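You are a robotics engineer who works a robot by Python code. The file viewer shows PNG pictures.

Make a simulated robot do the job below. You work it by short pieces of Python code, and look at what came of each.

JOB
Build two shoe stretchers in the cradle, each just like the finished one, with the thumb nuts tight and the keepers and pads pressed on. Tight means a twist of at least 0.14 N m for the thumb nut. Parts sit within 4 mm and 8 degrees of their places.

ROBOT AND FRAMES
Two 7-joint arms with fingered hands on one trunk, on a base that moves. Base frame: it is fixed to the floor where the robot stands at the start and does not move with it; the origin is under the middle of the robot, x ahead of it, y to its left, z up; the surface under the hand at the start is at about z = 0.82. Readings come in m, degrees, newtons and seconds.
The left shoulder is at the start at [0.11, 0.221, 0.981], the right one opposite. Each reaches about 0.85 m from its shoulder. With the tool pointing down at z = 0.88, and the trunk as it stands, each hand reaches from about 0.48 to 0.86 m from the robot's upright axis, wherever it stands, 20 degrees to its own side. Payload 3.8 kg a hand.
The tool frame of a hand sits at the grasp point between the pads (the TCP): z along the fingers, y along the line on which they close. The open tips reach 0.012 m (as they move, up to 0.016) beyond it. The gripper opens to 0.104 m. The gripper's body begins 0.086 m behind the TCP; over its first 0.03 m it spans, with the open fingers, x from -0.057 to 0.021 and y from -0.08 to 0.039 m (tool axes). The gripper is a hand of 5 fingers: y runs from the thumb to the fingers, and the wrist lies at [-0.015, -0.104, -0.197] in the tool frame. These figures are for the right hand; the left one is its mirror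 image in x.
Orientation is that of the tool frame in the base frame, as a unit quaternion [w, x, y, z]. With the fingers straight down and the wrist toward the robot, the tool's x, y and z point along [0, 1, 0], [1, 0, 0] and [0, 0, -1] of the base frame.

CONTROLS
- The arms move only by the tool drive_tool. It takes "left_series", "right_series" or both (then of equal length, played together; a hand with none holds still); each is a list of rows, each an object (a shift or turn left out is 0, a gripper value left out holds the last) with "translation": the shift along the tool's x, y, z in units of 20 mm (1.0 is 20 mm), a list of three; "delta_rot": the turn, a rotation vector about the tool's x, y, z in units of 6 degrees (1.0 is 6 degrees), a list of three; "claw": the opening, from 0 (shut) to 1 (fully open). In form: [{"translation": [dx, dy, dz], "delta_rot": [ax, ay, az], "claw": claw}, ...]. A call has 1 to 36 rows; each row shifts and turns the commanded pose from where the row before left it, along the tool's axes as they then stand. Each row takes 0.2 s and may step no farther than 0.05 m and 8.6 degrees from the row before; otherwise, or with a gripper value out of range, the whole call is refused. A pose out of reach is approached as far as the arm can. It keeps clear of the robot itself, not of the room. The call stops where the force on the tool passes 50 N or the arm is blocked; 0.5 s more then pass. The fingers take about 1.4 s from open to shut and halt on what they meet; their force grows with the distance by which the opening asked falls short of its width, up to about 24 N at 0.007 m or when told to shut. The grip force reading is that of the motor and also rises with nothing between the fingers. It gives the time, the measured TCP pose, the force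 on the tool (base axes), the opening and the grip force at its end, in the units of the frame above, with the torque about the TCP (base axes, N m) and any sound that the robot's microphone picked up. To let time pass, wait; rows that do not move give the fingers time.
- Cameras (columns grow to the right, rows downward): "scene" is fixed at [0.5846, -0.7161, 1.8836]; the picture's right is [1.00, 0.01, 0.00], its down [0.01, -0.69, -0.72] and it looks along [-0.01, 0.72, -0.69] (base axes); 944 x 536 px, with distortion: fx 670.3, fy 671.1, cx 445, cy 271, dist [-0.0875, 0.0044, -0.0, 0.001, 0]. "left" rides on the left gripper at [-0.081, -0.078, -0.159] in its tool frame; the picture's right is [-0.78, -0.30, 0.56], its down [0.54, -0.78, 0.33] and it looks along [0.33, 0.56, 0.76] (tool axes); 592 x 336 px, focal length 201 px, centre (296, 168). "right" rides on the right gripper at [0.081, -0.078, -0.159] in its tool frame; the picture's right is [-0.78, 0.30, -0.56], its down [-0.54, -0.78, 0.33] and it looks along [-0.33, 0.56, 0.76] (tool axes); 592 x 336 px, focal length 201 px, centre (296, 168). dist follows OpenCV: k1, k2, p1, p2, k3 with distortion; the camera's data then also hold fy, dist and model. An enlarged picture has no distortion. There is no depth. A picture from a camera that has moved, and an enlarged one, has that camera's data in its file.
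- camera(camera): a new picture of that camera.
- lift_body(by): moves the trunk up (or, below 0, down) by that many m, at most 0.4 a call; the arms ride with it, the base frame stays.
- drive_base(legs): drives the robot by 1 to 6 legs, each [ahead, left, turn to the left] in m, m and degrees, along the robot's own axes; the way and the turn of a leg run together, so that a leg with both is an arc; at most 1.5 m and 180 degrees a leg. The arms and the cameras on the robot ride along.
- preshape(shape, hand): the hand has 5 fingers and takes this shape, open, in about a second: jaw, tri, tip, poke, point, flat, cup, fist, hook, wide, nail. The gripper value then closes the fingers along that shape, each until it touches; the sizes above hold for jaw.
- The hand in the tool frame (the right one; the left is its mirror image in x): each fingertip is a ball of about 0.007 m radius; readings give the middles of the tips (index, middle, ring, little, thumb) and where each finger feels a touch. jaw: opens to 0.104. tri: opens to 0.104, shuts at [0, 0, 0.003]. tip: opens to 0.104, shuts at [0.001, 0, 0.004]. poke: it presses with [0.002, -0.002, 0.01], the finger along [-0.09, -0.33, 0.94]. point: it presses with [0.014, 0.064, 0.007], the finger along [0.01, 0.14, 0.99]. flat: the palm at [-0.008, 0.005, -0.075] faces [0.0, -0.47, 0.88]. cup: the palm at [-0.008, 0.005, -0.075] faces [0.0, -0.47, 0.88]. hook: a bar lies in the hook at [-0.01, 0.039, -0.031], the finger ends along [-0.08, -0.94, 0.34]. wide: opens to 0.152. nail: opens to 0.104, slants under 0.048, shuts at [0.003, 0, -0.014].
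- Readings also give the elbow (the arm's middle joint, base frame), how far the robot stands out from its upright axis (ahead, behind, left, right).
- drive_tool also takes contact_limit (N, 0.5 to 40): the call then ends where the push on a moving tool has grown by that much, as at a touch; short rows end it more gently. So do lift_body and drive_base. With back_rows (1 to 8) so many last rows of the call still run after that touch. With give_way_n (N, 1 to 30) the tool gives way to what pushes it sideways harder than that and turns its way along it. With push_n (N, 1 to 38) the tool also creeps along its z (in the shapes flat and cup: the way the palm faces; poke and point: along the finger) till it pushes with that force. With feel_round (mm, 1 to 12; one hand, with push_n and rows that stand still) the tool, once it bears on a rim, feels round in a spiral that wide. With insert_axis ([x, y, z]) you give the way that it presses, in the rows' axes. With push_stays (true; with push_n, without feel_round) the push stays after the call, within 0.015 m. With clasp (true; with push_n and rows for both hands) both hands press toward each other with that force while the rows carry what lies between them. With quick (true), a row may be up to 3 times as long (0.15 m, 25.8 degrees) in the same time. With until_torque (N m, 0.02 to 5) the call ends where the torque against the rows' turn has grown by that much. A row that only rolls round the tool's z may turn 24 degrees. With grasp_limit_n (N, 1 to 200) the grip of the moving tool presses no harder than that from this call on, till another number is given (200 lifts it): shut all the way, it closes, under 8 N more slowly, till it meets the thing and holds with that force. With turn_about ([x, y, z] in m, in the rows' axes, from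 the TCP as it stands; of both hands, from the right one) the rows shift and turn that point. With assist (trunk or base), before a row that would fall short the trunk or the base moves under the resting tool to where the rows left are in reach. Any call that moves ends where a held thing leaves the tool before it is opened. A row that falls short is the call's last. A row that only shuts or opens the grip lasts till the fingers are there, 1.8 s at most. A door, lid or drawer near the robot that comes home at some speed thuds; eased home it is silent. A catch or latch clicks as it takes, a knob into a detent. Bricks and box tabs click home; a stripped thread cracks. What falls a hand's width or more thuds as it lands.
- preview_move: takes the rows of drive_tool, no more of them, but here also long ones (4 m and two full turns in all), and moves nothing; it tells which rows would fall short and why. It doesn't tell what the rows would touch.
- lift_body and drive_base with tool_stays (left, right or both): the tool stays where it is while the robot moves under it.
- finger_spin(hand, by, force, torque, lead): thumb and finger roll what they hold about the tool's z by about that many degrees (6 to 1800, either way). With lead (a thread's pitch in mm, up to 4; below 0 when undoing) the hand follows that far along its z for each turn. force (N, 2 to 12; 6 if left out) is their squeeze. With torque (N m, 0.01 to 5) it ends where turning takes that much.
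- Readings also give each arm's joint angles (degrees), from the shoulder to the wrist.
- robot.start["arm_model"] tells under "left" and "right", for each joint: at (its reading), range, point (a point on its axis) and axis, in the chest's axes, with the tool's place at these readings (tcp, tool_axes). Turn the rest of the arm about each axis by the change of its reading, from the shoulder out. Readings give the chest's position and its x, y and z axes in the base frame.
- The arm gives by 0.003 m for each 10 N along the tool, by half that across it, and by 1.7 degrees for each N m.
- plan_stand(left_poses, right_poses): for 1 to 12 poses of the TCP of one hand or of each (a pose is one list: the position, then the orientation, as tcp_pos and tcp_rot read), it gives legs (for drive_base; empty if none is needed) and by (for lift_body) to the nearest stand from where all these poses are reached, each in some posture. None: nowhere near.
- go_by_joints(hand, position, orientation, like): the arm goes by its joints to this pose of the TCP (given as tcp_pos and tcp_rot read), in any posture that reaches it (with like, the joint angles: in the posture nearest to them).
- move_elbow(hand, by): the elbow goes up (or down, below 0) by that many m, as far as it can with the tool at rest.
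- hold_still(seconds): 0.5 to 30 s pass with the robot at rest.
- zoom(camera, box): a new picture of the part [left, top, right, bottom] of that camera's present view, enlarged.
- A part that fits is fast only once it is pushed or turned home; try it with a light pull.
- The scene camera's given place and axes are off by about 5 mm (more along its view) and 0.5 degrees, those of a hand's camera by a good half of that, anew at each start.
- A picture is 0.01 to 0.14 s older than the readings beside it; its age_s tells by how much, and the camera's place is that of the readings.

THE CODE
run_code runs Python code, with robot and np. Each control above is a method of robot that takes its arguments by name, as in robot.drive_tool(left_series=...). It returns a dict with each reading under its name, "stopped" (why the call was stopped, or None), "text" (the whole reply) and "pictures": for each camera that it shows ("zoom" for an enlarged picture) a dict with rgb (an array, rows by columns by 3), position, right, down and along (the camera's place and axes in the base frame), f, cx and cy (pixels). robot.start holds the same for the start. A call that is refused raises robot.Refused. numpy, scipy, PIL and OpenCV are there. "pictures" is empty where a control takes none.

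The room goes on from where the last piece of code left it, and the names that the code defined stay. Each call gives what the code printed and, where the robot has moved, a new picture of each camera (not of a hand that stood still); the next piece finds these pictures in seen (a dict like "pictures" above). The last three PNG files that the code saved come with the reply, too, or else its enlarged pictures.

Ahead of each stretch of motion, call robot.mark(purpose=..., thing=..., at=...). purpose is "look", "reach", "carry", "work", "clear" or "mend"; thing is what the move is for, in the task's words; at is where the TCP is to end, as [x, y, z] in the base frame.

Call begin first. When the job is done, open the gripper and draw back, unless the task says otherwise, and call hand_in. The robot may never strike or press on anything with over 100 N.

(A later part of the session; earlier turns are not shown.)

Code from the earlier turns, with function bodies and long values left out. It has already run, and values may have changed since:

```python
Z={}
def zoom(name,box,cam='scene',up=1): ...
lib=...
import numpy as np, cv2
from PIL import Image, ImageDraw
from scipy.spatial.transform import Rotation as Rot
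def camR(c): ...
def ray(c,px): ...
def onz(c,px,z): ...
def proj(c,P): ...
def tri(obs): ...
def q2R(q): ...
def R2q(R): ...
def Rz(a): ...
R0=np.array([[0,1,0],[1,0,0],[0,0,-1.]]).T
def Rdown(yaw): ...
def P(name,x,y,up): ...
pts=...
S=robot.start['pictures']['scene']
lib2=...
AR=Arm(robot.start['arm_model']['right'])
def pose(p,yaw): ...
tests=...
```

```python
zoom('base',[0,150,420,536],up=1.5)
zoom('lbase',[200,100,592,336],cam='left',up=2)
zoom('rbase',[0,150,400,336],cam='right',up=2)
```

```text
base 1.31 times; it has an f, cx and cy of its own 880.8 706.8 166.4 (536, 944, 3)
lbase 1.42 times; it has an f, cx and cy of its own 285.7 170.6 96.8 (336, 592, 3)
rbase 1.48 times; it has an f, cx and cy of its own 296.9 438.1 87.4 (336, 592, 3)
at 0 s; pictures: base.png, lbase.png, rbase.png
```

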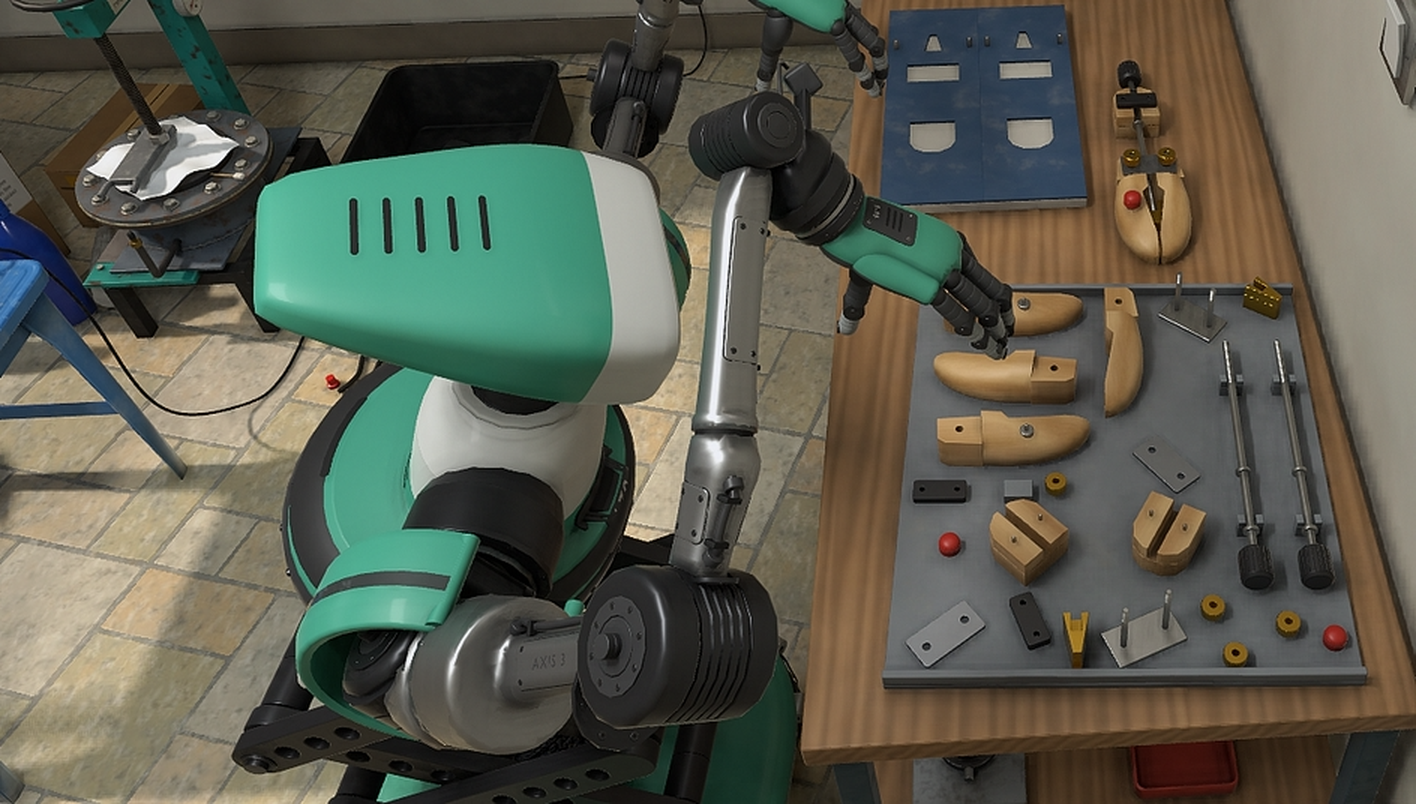

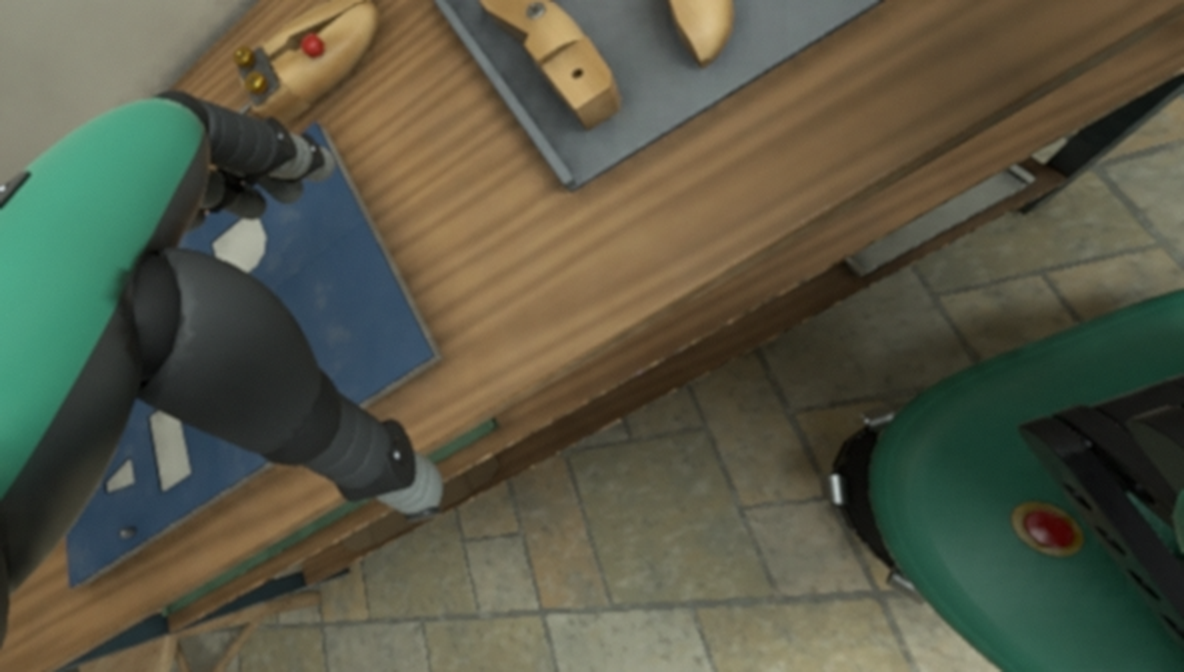

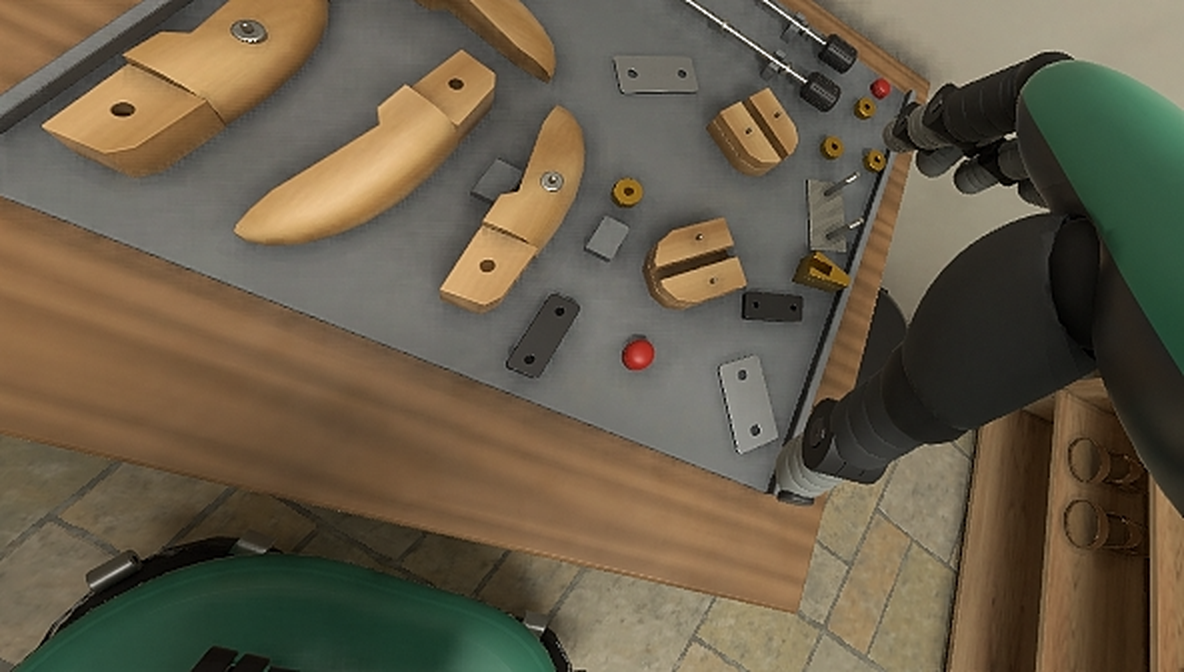

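```python
for z in(0.08,0.2):
    print('z',z,'Lwheel',onz(*P('lbase',833,490,2),z),'shell',onz(*P('lbase',875,470,2),z),onz(*P('lbase',1100,310,2),z),'R',onz(*P('rbase',95,570,2),z),onz(*P('rbase',250,538,2),z),onz(*P('rbase',550,625,2),z))
for z in(0.15,0.25,0.82):
    print('shelf',z,onz(*P('lbase',700,385,2),z),onz(*P('lbase',400,545,2),z),onz(*P('lbase',1020,210,2),z))
print('edge',onz(*P('rbase',0,435,2),0.82),onz(*P('rbase',795,610,2),0.82),onz(*P('lbase',1184,40,2),0.82),onz(*P('lbase',60,650,2),0.82))
print('bin',onz(*P('base',575,150,1.5),0.0),onz(*P('base',270,330,1.5),0.0),onz(*P('base',335,385,1.5),0.0),onz(*P('base',182,475,1.5),0.0), onz(*P('base',150,335,1.5),0.0))
import time
rng=np.random.default_rng(0)
def chestpose(x,y,h,cz,cx=0.0,pitch=0):
    R=Rz(h)@Rot.from_euler('y',pitch,degrees=True).as_matrix(); return np.array([x,y,0])+Rz(h)@np.array([cx,0,cz]),R
seeds=np.radians([[60,40,-60,60,-30,40,0],[100,60,-90,70,-60,60,-60],[30,90,-110,60,60,60,60],[80,70,-90,60,90,-60,-90],[120,30,-40,40,0,-60,100],[60,100,-120,80,-90,90,120]])
def reach(arm,ch,p,yaw,seedl):
    pc=ch[1].T@(np.array(p)-ch[0]); Rc=ch[1].T@Rdown(yaw)
    w=pc+Rc@np.array([-0.015,-0.104,-0.197])
    if np.linalg.norm(w-arm.p[1])>0.64: return None
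    for s in seedl:
        q,ok=arm.ik(pc,Rc,s,it=40)
        if ok: return q
    return None
locs={'pad2':(0.81,-0.11),'W1':(0.80,0.30),'W2':(0.58,-0.12),'H1':(0.55,-0.01),'A':(0.64,0.24),'B':(0.54,0.18),'C':(0.51,0.10),'D':(0.50,0.28),'c1heel':(0.405,0.60),'c1wedge':(0.39,0.80),'c2heel':(0.53,0.61),'c2wedge':(0.515,0.80)}
t=time.time()
for st in[(0,0.3,60,1.1),(0,0.3,60,1.25),(0,0.4,20,1.25),(0,0.35,45,1.25)]:
    ch=chestpose(*st); print(st,'shoulder',ch[0]+ch[1]@AR.p[1])
    for k,p in locs.items():
        s='';last=[]
        for yaw in range(-180,180,15):
            q=reach(AR,ch,[p[0],p[1],0.87],yaw,last+list(seeds[:3])); s+='#' if q is not None else '.'
            if yaw==-15:s+='|'
            last=[q] if q is not None else last
        print('  %8s'%k,s)
print(time.time()-t)
```

```text
z 0.08 Lwheel [0.1616 0.2763 0.08  ] shell [0.1675 0.2173 0.08  ] [ 0.247  -0.1055  0.08  ] R [0.1448 0.305  0.08  ] [0.2121 0.1936 0.08  ] [ 0.2135 -0.218   0.08  ]
z 0.2 Lwheel [0.1699 0.281  0.2   ] shell [0.1752 0.2282 0.2   ] [ 0.2464 -0.0607  0.2   ] R [0.1692 0.2815 0.2   ] [0.2299 0.1812 0.2   ] [ 0.2312 -0.1898  0.2   ]
shelf 0.15 [0.34   0.3446 0.15  ] [0.294  0.9331 0.15  ] [ 0.3796 -0.1064  0.15  ]
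shelf 0.25 [0.3308 0.3424 0.25  ] [0.289  0.8759 0.25  ] [ 0.3667 -0.0665  0.25  ]
shelf 0.82 [0.2781 0.3296 0.82  ] [0.2608 0.5499 0.82  ] [0.2929 0.1609 0.82  ]
edge [0.332  0.2275 0.82  ] [ 0.3696 -0.2037  0.82  ] [0.33   0.0649 0.82  ] [0.2856 0.9314 0.82  ]
bin [-0.5322  1.5549 -0.    ] [-0.9704  1.002   0.    ] [-0.7875  0.8655  0.    ] [-0.9708  0.6574  0.    ] [-1.1962  0.9858 -0.    ]
(0, 0.3, 60, 1.1) shoulder [0.2114 0.2237 1.1001]
      pad2 .......#####|#...........
        W1 ......######|#######.....
        W2 ############|############
        H1 ######......|############
         A ############|############
         B #########...|..##########
         C ########....|.###########
         D #########...|.....#######
    c1heel ############|############
   c1wedge ..........##|###########.
    c2heel ############|############
   c2wedge ...........#|#########...
(0, 0.3, 60, 1.25) shoulder [0.2114 0.2237 1.2501]
      pad2 ........####|............
        W1 .......#####|######......
        W2 ############|#######....#
        H1 ############|############
         A ############|############
         B ###########.|############
         C ##########.#|############
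         D ############|############
    c1heel ############|############
   c1wedge ...........#|##########..
    c2heel #....#######|############
   c2wedge ............|########....
(0, 0.4, 20, 1.25) shoulder [0.1129 0.2057 1.2501]
      pad2 ............|............
        W1 ...........#|##..........
        W2 ...#########|####........
        H1 ############|############
         A ....########|#########...
         B ############|############
         C ############|############
         D ############|############
    c1heel ###..#######|############
   c1wedge ............|...####.....
    c2heel .........###|#########...
   c2wedge ............|............
(0, 0.35, 45, 1.25) shoulder [0.1844 0.2216 1.2501]
      pad2 ............|............
        W1 ........####|#####.......
        W2 .###########|######......
        H1 ############|############
         A ############|############
         B ############|############
         C ############|############
         D ############|############
    c1heel ############|############
   c1wedge ............|##########..
    c2heel ......######|############
   c2wedge ............|.######.....
7.092468738555908
at 0 s; pictures: none, as the robot has not moved
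```

```python
import time, pickle
def mosaic(cam,box,s=4):
    W,H=(944,536) if cam=='scene' else (592,336)
    tw,th=W/s,H/s
    nx=max(1,int(np.ceil((box[2]-box[0])/(tw*0.94)))); ny=max(1,int(np.ceil((box[3]-box[1])/(th*0.94))))
    xs=np.linspace(box[0],box[2]-tw,nx) if nx>1 else [(box[0]+box[2]-tw)/2]
    ys=np.linspace(box[1],box[3]-th,ny) if ny>1 else [(box[1]+box[3]-th)/2]
    T=[]
    for y in ys:
        for x in xs:
            x=min(max(x,0),W-tw); y=min(max(y,0),H-th)
            T.append(robot.zoom(camera=cam,box=[float(x),float(y),float(x+tw),float(y+th)])['pictures']['zoom'])
    f=float(np.mean([t['f'] for t in T]))
    x0=min(-t['cx']/t['f'] for t in T); x1=max((W-t['cx'])/t['f'] for t in T)
    y0=min(-t['cy']/t['f'] for t in T); y1=max((H-t['cy'])/t['f'] for t in T)
    w,h=int((x1-x0)*f),int((y1-y0)*f); out=np.zeros((h,w,3),np.uint8); cx,cy=-x0*f,-y0*f
    for t in T:
        k=f/t['f']; M=np.array([[k,0,cx-k*t['cx']],[0,k,cy-k*t['cy']]])
        im=cv2.warpAffine(t['rgb'],M,(w,h),flags=cv2.INTER_CUBIC,borderMode=cv2.BORDER_REPLICATE); m=cv2.warpAffine(np.ones((H,W),np.uint8),M,(w,h),flags=cv2.INTER_NEAREST)>0
        out[m]=im[m]
    c={k:T[0][k] for k in('position','right','down','along')}; c.update(f=f,cx=cx,cy=cy,rgb=out,cam=cam)
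    return c
V={}
t=time.time()
V['s0']=mosaic('scene',[335,135,610,495],6); print(time.time()-t,V['s0']['rgb'].shape)
V['r0']=mosaic('right',[0,0,330,290],4); print(time.time()-t,V['r0']['rgb'].shape)
V['l0']=mosaic('left',[190,0,592,310],3); print(time.time()-t,V['l0']['rgb'].shape)
V['r0']['tcp']=(np.array(robot.start['right_tcp_pos']),q2R(robot.start['right_tcp_rot']))
V['l0']['tcp']=(np.array(robot.start['left_tcp_pos']),q2R(robot.start['left_tcp_rot']))
for k in('r0','l0','s0'): Image.fromarray(V[k]['rgb']).save(k+'.png')
print(repr(robot.start['right_tcp_pos']),repr(robot.start['right_tcp_rot']),repr(V['r0']['position'][0]))
```

```text
19.805468559265137 (2158, 1667, 3)
29.286816596984863 (1160, 1320, 3)
36.64141511917114 (929, 1205, 3)
[0.4698, -0.0128, 1.1355] [0.0, 0.707, 0.707, 0.0] np.float64(0.3928)
at 0 s; pictures: r0.png, l0.png
```

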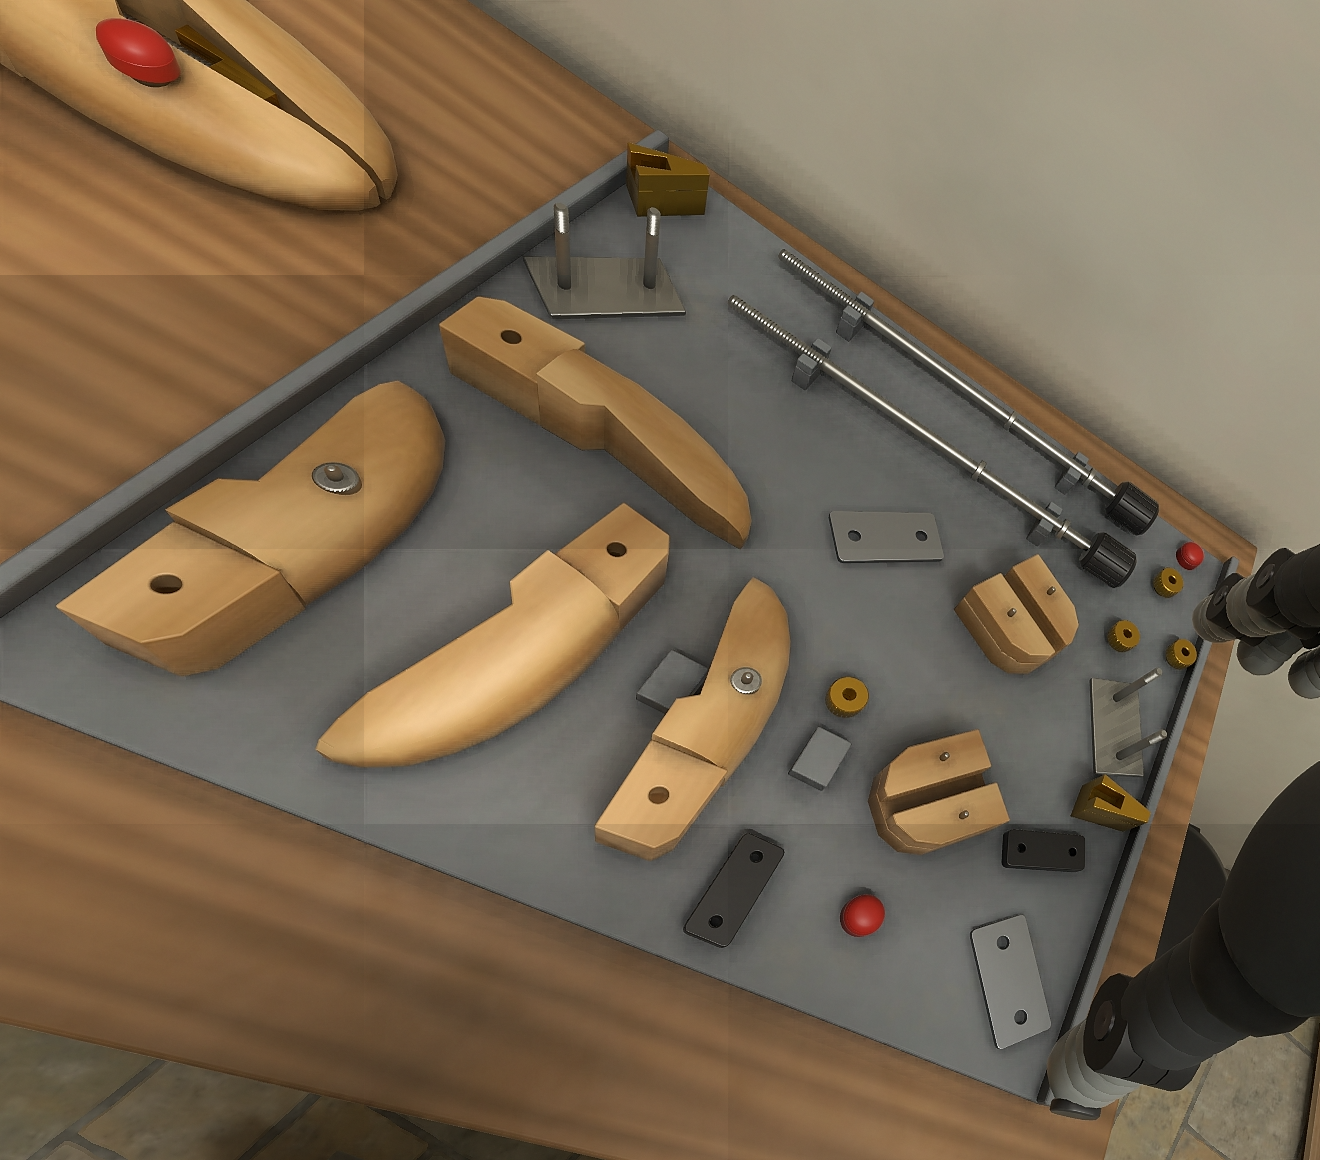

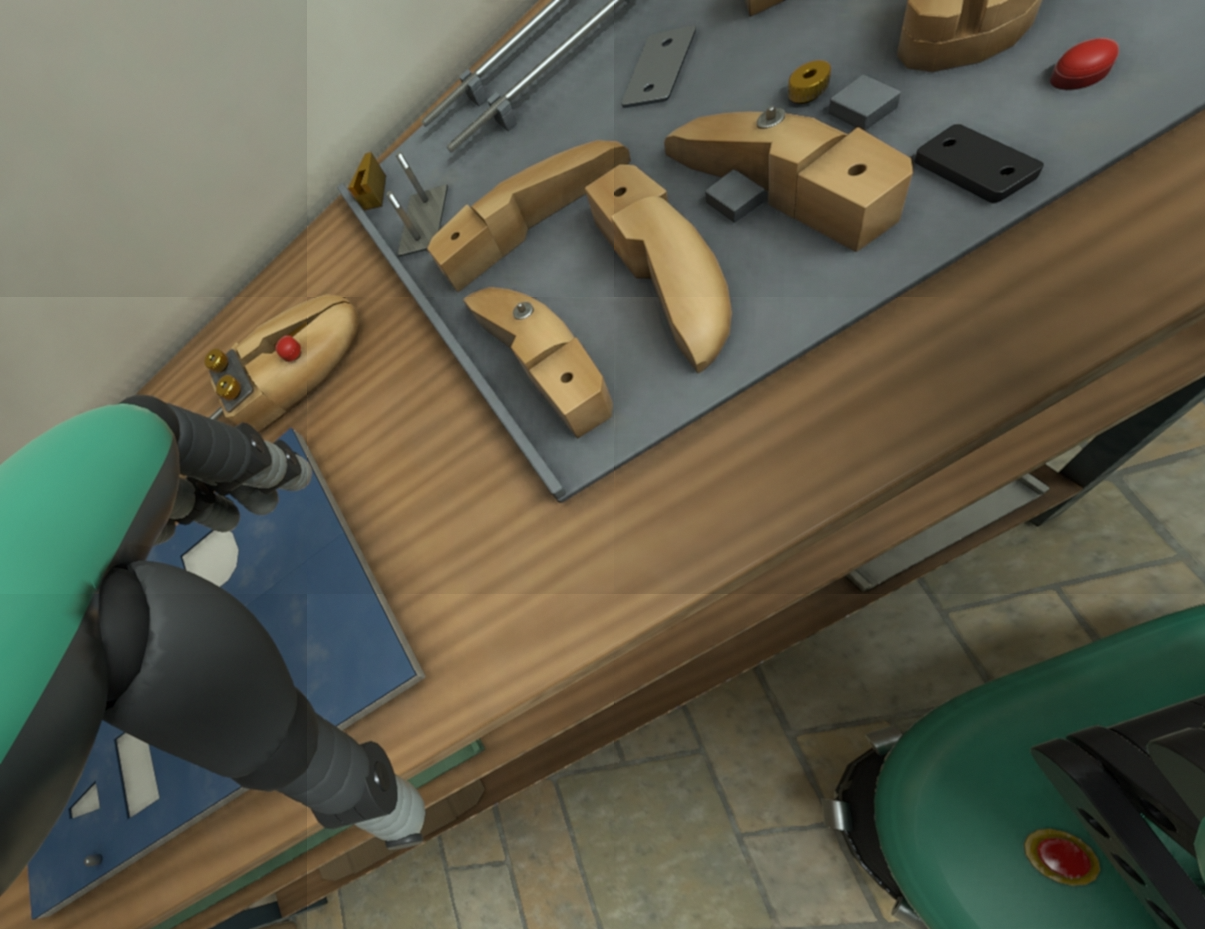

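```python
def show(r,h='right',full=False):
    global last
    last=r
    R=q2R(r[h+'_tcp_rot']); yaw=np.degrees(np.arctan2(R[1,1],R[0,1])); tilt=np.degrees(np.arccos(-R[2,2]))
    print('t',r['clock'],'stop',r['stopped'],'| p',r[h+'_tcp_pos'],'yaw %.1f tilt %.1f'%(yaw,tilt),'F',r[h+'_force'],'M',r[h+'_moment'],'w',r[h+'_gripper_width'],'g',r[h+'_grasp_force'],'q',r[h+'_joint angles'],'elb',r[h+'_elbow'])
    known=('clock','left_','right_','trunk travel','robot x','stands out','chest')
    for l in r['text'].split('\n'):
        if full or not l.startswith(known) or 'touch' in l or 'mean' in l: print('   ',l)
robot.mark(purpose='reach',thing='stand from which the tray and the cradle are in reach',at=[0.47,-0.013,1.275])
r=robot.lift_body(by=0.14); show(r,full=True)
```

```text
code10:5: RuntimeWarning: invalid value encountered in arccos
  R=q2R(r[h+'_tcp_rot']); yaw=np.degrees(np.arctan2(R[1,1],R[0,1])); tilt=np.degrees(np.arccos(-R[2,2]))
t 2.3 stop None | p [0.4709, -0.0135, 1.2752] yaw 0.0 tilt nan F [0.3, 0.6, 0.5] M [0.02, 0.02, 0.02] w 0.1037 g 0.0 q [128.8, 20.7, -70.5, 86.8, -97.2, 106.8, -116.0] elb [0.2895, -0.2971, 1.3004]
    clock: 2.3
    left_tcp_pos: [0.3219, 0.4018, 1.1985]
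    left_tcp_rot: [-0.001, 0.708, 0.706, -0.002]
    left_force: [-0.7, 0.2, 0.3]
    left_moment: [-0.02, -0.01, 0.0]
    left_gripper_width: 0.1038
    left_grasp_force: 0.0
    left_shape: jaw
    left_fingertips: [[-0.0058, 0.0578, 0.003], [0.0099, 0.0584, 0.0043], [0.0282, 0.0605, 0.0002], [0.0429, 0.0569, -0.0186], [0.0001, -0.0594, 0.0019]]
    left_joint angles: [3.5, 80.4, 63.5, 120.9, 95.2, -112.2, 24.1]
    left_elbow: [0.0617, 0.5149, 1.1268]
    right_tcp_pos: [0.4709, -0.0135, 1.2752]
    right_tcp_rot: [0.0, 0.707, 0.707, 0.0]
    right_force: [0.3, 0.6, 0.5]
    right_moment: [0.02, 0.02, 0.02]
    right_gripper_width: 0.1037
    right_grasp_force: 0.0
    right_shape: jaw
    right_fingertips: [[0.006, 0.0588, 0.0035], [-0.0111, 0.0589, 0.0043], [-0.0283, 0.0587, -0.0002], [-0.0423, 0.0567, -0.0192], [0.0005, -0.0586, 0.0023]]
    right_joint angles: [128.8, 20.7, -70.5, 86.8, -97.2, 106.8, -116.0]
    right_elbow: [0.2895, -0.2971, 1.3004]
    trunk travel left (down, up): [-0.224, 0.232]
    robot x, y, heading: [0.0005, 0.0006, -0.1]
    stands out: [0.546, 0.316, 0.578, 0.372]
    chest position: [0.0111, 0.0001, 1.1521]
    chest axes: [[0.99, 0.0, -0.141], [0.0, 1.0, -0.0001], [0.141, 0.0001, 0.99]]
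at 2 s; pictures: scene, right, left
```

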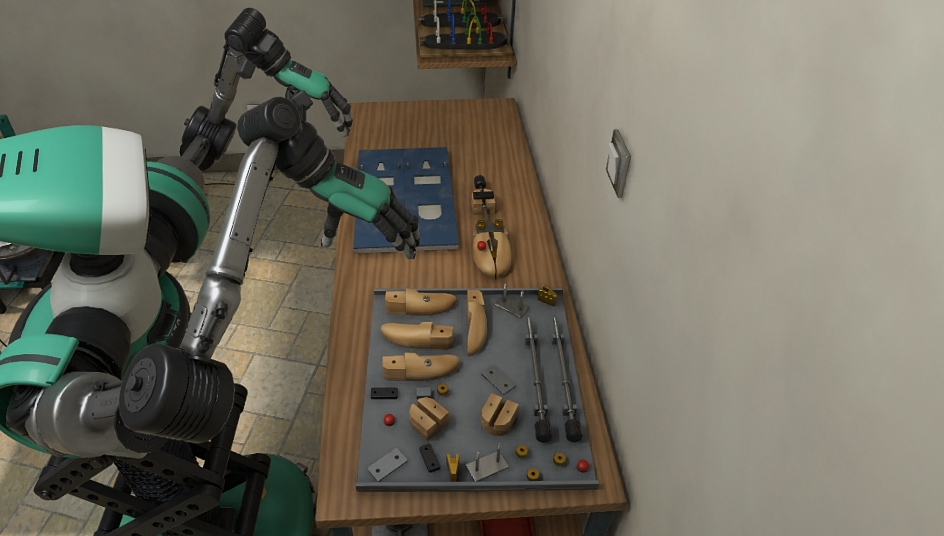

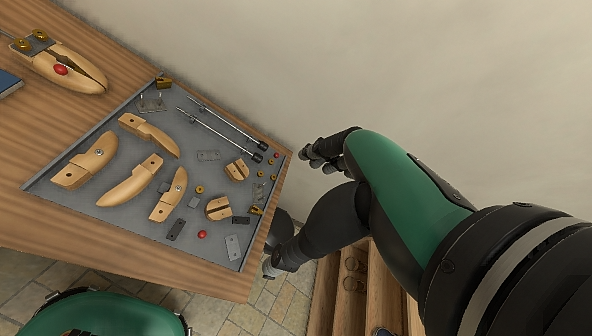

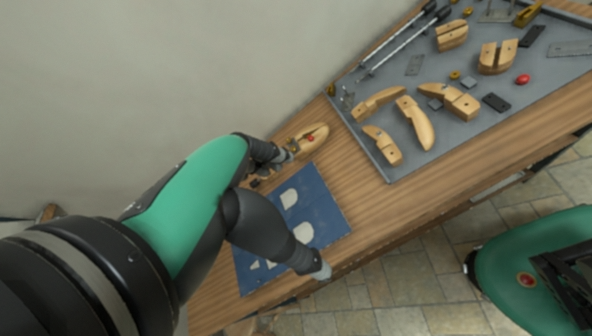

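```python
def show(r,h='right',full=False):
    global last
    last=r
    R=q2R(r[h+'_tcp_rot']); yaw=np.degrees(np.arctan2(R[1,1],R[0,1])); tilt=np.degrees(np.arccos(min(1,-R[2,2])))
    print('t',r['clock'],'stop',r['stopped'],'| p',r[h+'_tcp_pos'],'yaw %.1f tilt %.1f'%(yaw,tilt),'F',r[h+'_force'],'M',r[h+'_moment'],'w',r[h+'_gripper_width'],'g',r[h+'_grasp_force'],'q',r[h+'_joint angles'],'elb',r[h+'_elbow'])
    known=('clock','left_','right_','trunk travel','robot x','stands out','chest','at ')
    for l in r['text'].split('\n'):
        if full or not l.startswith(known) or 'touch' in l or 'mean' in l: print('   ',l)
def tcp(h='right',r=None):
    r=r or last; return np.array(r[h+'_tcp_pos']),q2R(r[h+'_tcp_rot'])
def hview(name,box,s=4,cam='right'):
    V[name]=mosaic(cam,box,s)
    if cam!='scene': V[name]['tcp']=tcp(cam)
    return V[name]
hview('s1',[350,275,610,495],6,'scene'); hview('r1',[0,15,300,280],5); hview('l1',[220,0,592,300],3,'left')
for k in('r0','r1','l0','l1'):
    p,R=V[k]['tcp']; print(k,R.T@(V[k]['position']-p),Rot.from_matrix(R.T@camR(V[k])).as_rotvec(degrees=True))
zoom('lb2',[400,120,592,260],cam='left',up=2)
locs={'pad2':(0.81,-0.105),'nut':(0.725,-0.125),'W1':(0.80,0.30),'W2':(0.58,-0.12),'H1':(0.55,-0.01),'A':(0.64,0.24),'B':(0.54,0.18),'C':(0.51,0.10),'D':(0.50,0.28),'K1':(0.46,0.05),'c1heel':(0.405,0.60),'c1stud':(0.395,0.72),'c1wedge':(0.39,0.80),'c2heel':(0.53,0.61),'c2stud':(0.52,0.73),'c2wedge':(0.515,0.80)}
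for st in[(-0.01,0.30,60),(-0.01,0.27,75),(-0.01,0.33,50)]:
    ch=chestpose(*st,1.152,0.011,8.1); print(st,'shoulder',ch[0]+ch[1]@AR.p[1])
    for k,p in locs.items():
        s='';lastq=[]
        for yaw in range(-180,180,15):
            q=reach(AR,ch,[p[0],p[1],0.85],yaw,lastq+list(seeds[:3])); s+='#' if q is not None else '.'
            if yaw==-15:s+='|'
            lastq=[q] if q is not None else lastq
        print('  %8s'%k,s)
```

```text
r0 [ 0.0804 -0.077  -0.1604] [-38.4789  38.5632 143.6276]
r1 [ 0.0824 -0.0792 -0.1583] [-38.6914  38.4669 143.5462]
l0 [-0.0794 -0.0798 -0.1592] [ -38.7061  -38.6146 -143.5653]
l1 [-0.081  -0.0789 -0.1612] [ -38.5602  -38.4722 -143.6654]
lb2 2.40 times; it has an f, cx and cy of its own 481.5 -118.4 115.2 (336, 592, 3)
(-0.01, 0.3, 60) shoulder [0.2067 0.2329 1.1465]
      pad2 .......#####|#...........
       nut ....########|###.........
        W1 ......######|#######.....
        W2 ############|########..##
        H1 ############|############
         A ############|############
         B ##########..|.###########
         C #########...|############
         D #########...|....########
        K1 #######.....|############
    c1heel ############|############
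    c1stud ##.....#####|############
   c1wedge ..........##|###########.
    c2heel ############|############
    c2stud .........###|##########..
   c2wedge ...........#|#########...
(-0.01, 0.27, 75) shoulder [0.2167 0.2613 1.1465]
      pad2 .......#####|............
       nut .....#######|##..........
        W1 .....#######|#######.....
        W2 ############|######.....#
        H1 ############|############
         A ############|############
         B #########...|.###########
         C #######....#|############
         D #########...|....########
        K1 #######....#|############
    c1heel ############|############
    c1stud ############|############
   c1wedge .........###|############
    c2heel ############|############
    c2stud ........####|############
   c2wedge ..........##|##########..
(-0.01, 0.33, 50) shoulder [0.1917 0.2263 1.1465]
      pad2 ........####|............
       nut .....#######|###.........
        W1 .......#####|######......
        W2 ############|#######....#
        H1 ############|############
         A ############|############
         B ############|############
         C ##########.#|############
         D ##########..|...#########
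        K1 ########....|############
    c1heel ############|############
    c1stud ##.....#####|############
   c1wedge ...........#|###########.
    c2heel ##..########|############
    c2stud ..........##|##########..
   c2wedge ............|########....
at 2 s; pictures: lb2.png
```

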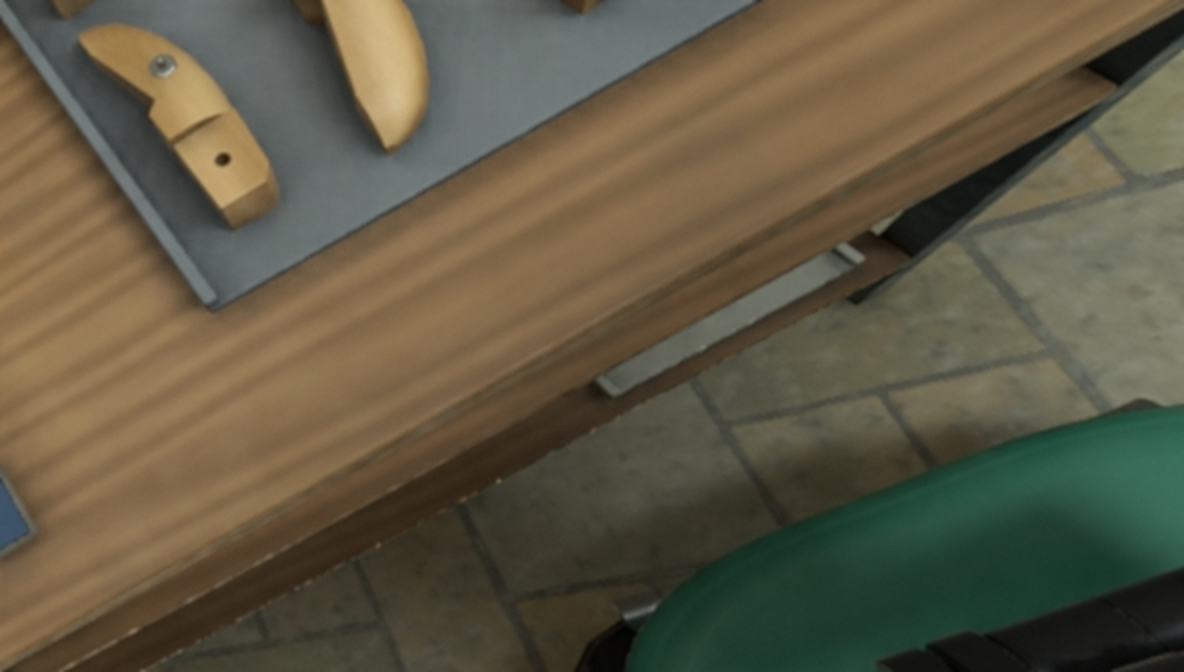

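```python
f=onz(*P('lb2',856,302,2),0.0); print('foot',f, onz(*P('lbase',1028,212,2),0.0))
for z in(0.14,0.17,0.2): print(z,onz(*P('lb2',912,258,2),z),onz(*P('lb2',140,672,2),z),onz(*P('lb2',500,480,2),z))
print('edge',onz(*P('lb2',0,655,2),0.82),onz(*P('lb2',1150,0,2),0.82))
print('far edge',onz(V['r0'],(1258,548),0.82),onz(V['r0'],(470,0),0.82))
print('wheel',tri([P('lbase',835,490,2),(V['l1'],proj(V['l1'],[0.165,0.28,0.1])[0])]))
Image.fromarray(V['r1']['rgb']).save('a.png')
```

```text
foot [ 0.3921 -0.1684  0.    ] [ 0.3923 -0.1708  0.    ]
0.14 [ 0.3906 -0.172   0.14  ] [0.3294 0.6157 0.14  ] [0.3607 0.2025 0.14  ]
0.17 [ 0.3869 -0.1598  0.17  ] [0.3273 0.6085 0.17  ] [0.3578 0.2054 0.17  ]
0.2 [ 0.3833 -0.1477  0.2   ] [0.3252 0.6013 0.2   ] [0.3549 0.2083 0.2   ]
edge [0.3143 0.5158 0.82  ] [ 0.3553 -0.0122  0.82  ]
far edge [ 0.9011 -0.1646  0.82  ] [0.8522 0.4606 0.82  ]
wheel (array([0.1957, 0.2953, 0.5846]), [0.8, 0.8])
at 2 s; pictures: a.png
```

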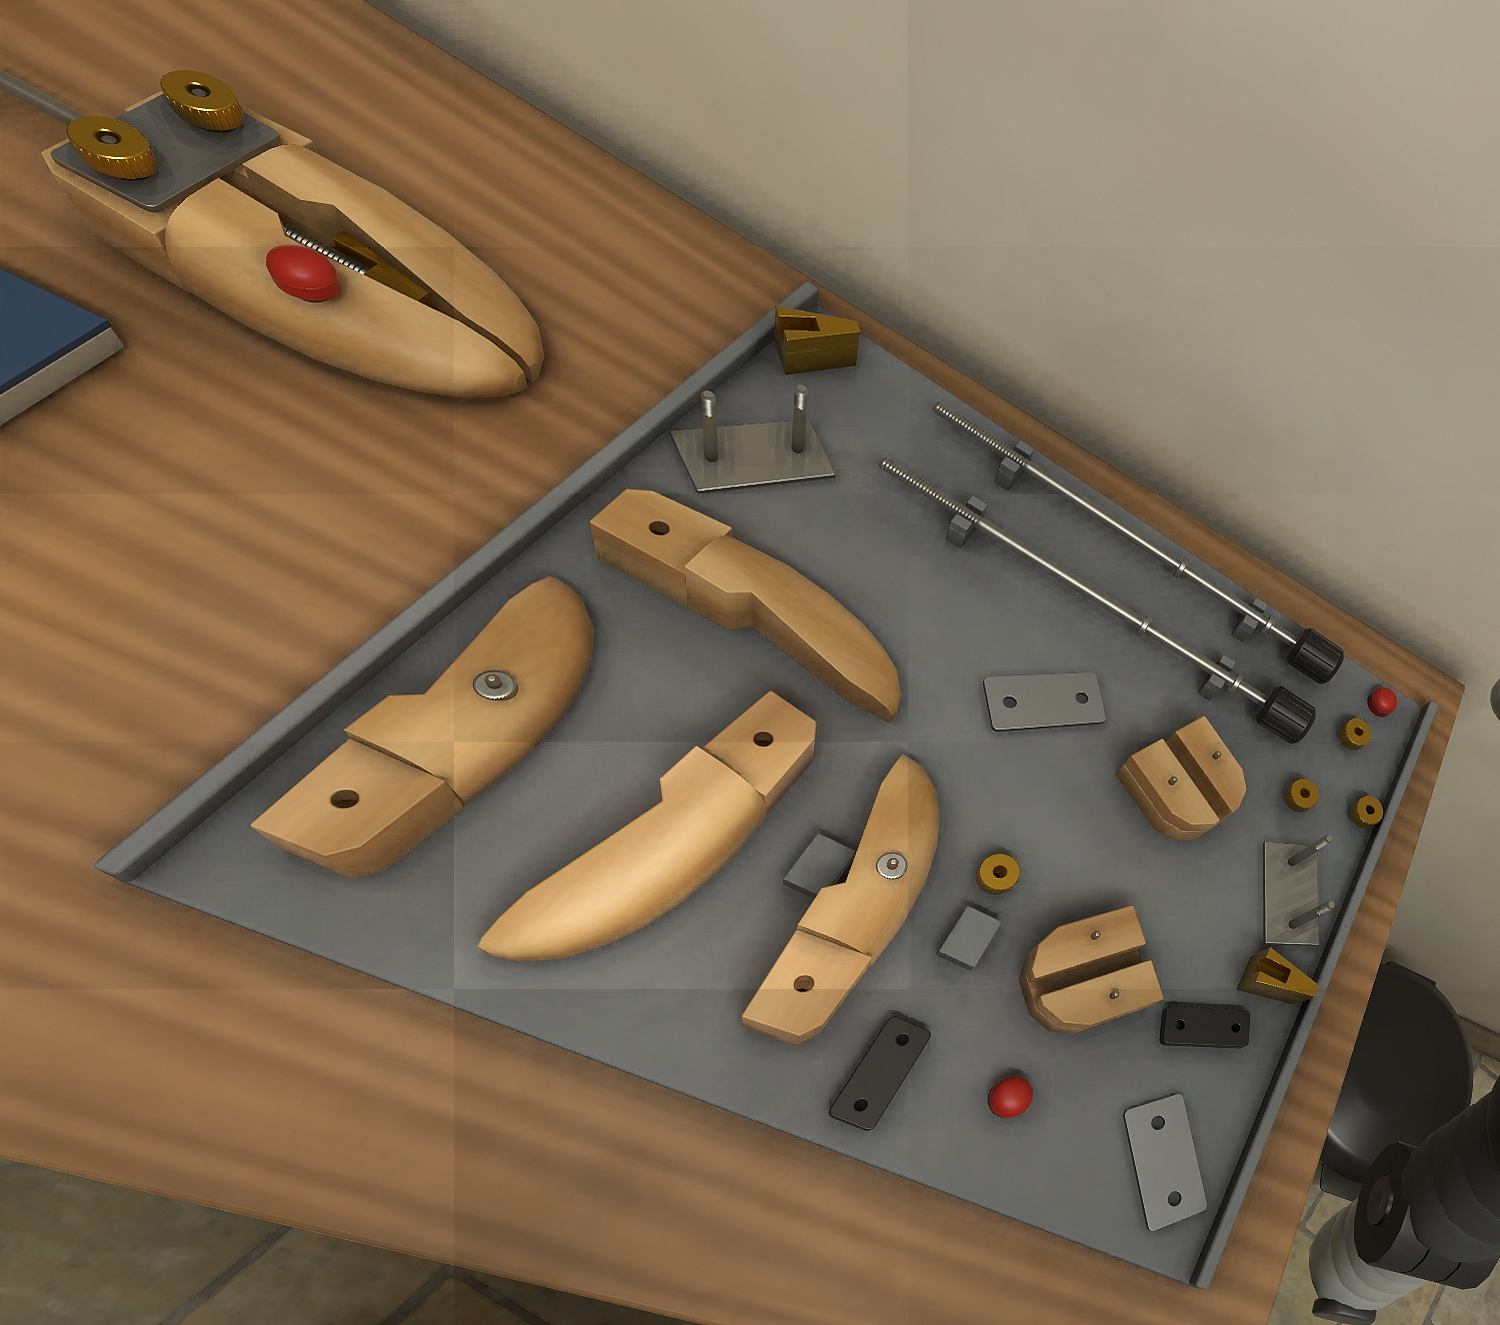

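```python
robot.mark(purpose='reach',thing='stand from which the tray and the cradle are in reach',at=[0.20,0.71,1.275])
r=robot.drive_base(legs=[[-0.01,0.29,0],[0,0,65]]); show(r,full=True)
```

```text
t 7.4 stop None | p [0.1968, 0.7119, 1.2759] yaw 65.3 tilt 0.2 F [-0.1, 0.7, -0.2] M [-0.02, -0.02, 0.01] w 0.1037 g 0.0 q [128.9, 20.7, -70.5, 86.7, -97.2, 106.8, -116.0] elb [0.3798, 0.4325, 1.3023]
    clock: 7.4
    left_tcp_pos: [-0.2418, 0.7494, 1.2016]
    left_tcp_rot: [0.001, 0.215, 0.977, -0.001]
    left_force: [-0.8, 0.7, -0.5]
    left_moment: [0.01, 0.0, 0.01]
    left_gripper_width: 0.1038
    left_grasp_force: 0.0
    left_shape: jaw
    left_fingertips: [[-0.0058, 0.0578, 0.003], [0.0099, 0.0584, 0.0043], [0.0282, 0.0605, 0.0002], [0.0429, 0.0569, -0.0186], [0.0001, -0.0594, 0.0019]]
    left_joint angles: [3.5, 80.5, 63.7, 120.8, 95.3, -112.3, 24.2]
    left_elbow: [-0.4505, 0.5608, 1.1252]
    right_tcp_pos: [0.1968, 0.7119, 1.2759]
    right_tcp_rot: [0.001, 0.214, 0.977, 0.001]
    right_force: [-0.1, 0.7, -0.2]
    right_moment: [-0.02, -0.02, 0.01]
    right_gripper_width: 0.1037
    right_grasp_force: 0.0
    right_shape: jaw
    right_fingertips: [[0.006, 0.0588, 0.0035], [-0.0111, 0.0589, 0.0043], [-0.0283, 0.0587, -0.0002], [-0.0423, 0.0567, -0.0192], [0.0005, -0.0586, 0.0023]]
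    right_joint angles: [128.9, 20.7, -70.5, 86.7, -97.2, 106.8, -116.0]
    right_elbow: [0.3798, 0.4325, 1.3023]
    trunk travel left (down, up): [-0.225, 0.231]
    robot x, y, heading: [-0.0072, 0.2872, 65.2]
    stands out: [0.545, 0.365, 0.579, 0.371]
    chest position: [-0.0054, 0.3009, 1.1534]
    chest axes: [[0.4134, 0.8997, -0.1403], [-0.9087, 0.4174, -0.0005], [0.0581, 0.1277, 0.9901]]
at 7 s; pictures: scene, right, left
```

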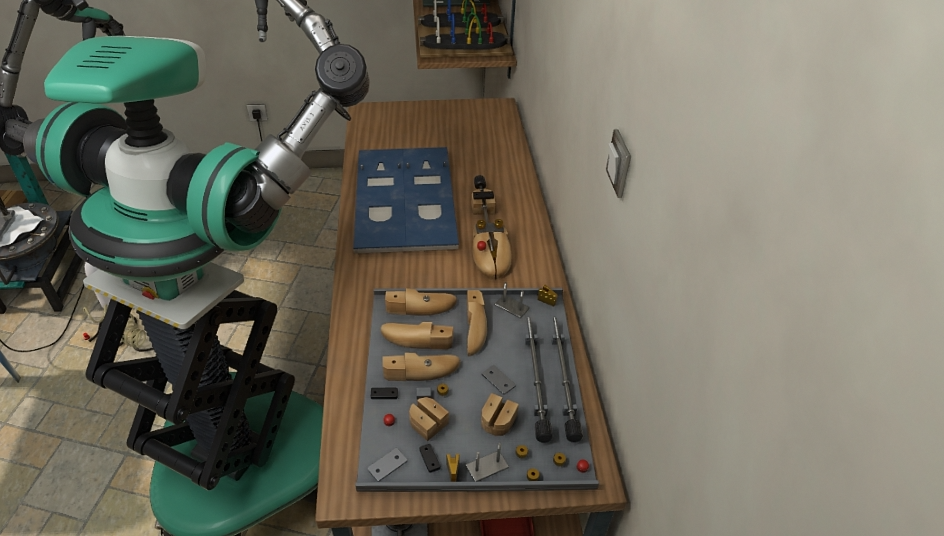

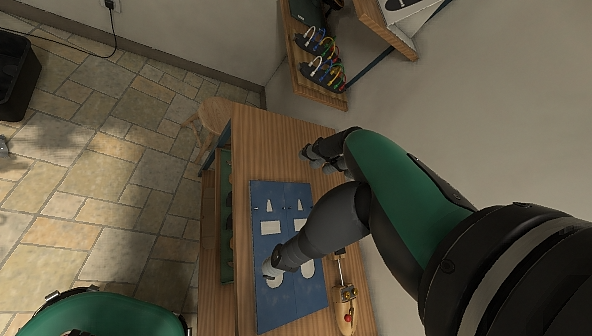

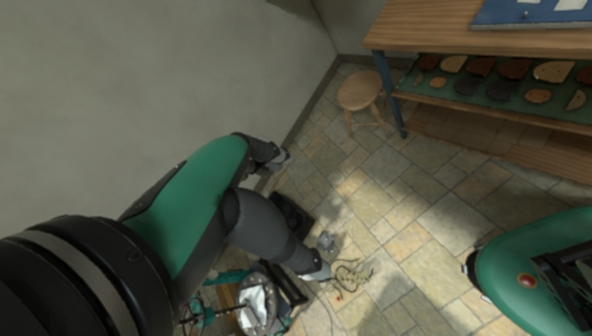

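```python
hview('r2',[235,170,385,336],6)
Image.fromarray(V['r2']['rgb']).save('a.png')
hview('s2',[345,135,525,285],6,'scene')
Image.fromarray(V['s2']['rgb']).save('b.png')
Image.fromarray(V['s1']['rgb']).save('c.png')
print(V['r2']['rgb'].shape,V['s2']['rgb'].shape,V['s1']['rgb'].shape)
p,R=V['r2']['tcp']; print(R.T@(V['r2']['position']-p))
```

```text
(995, 899, 3) (900, 1082, 3) (1318, 1570, 3)
[ 0.0816 -0.0776 -0.1583]
at 7 s; pictures: a.png, b.png, c.png
```

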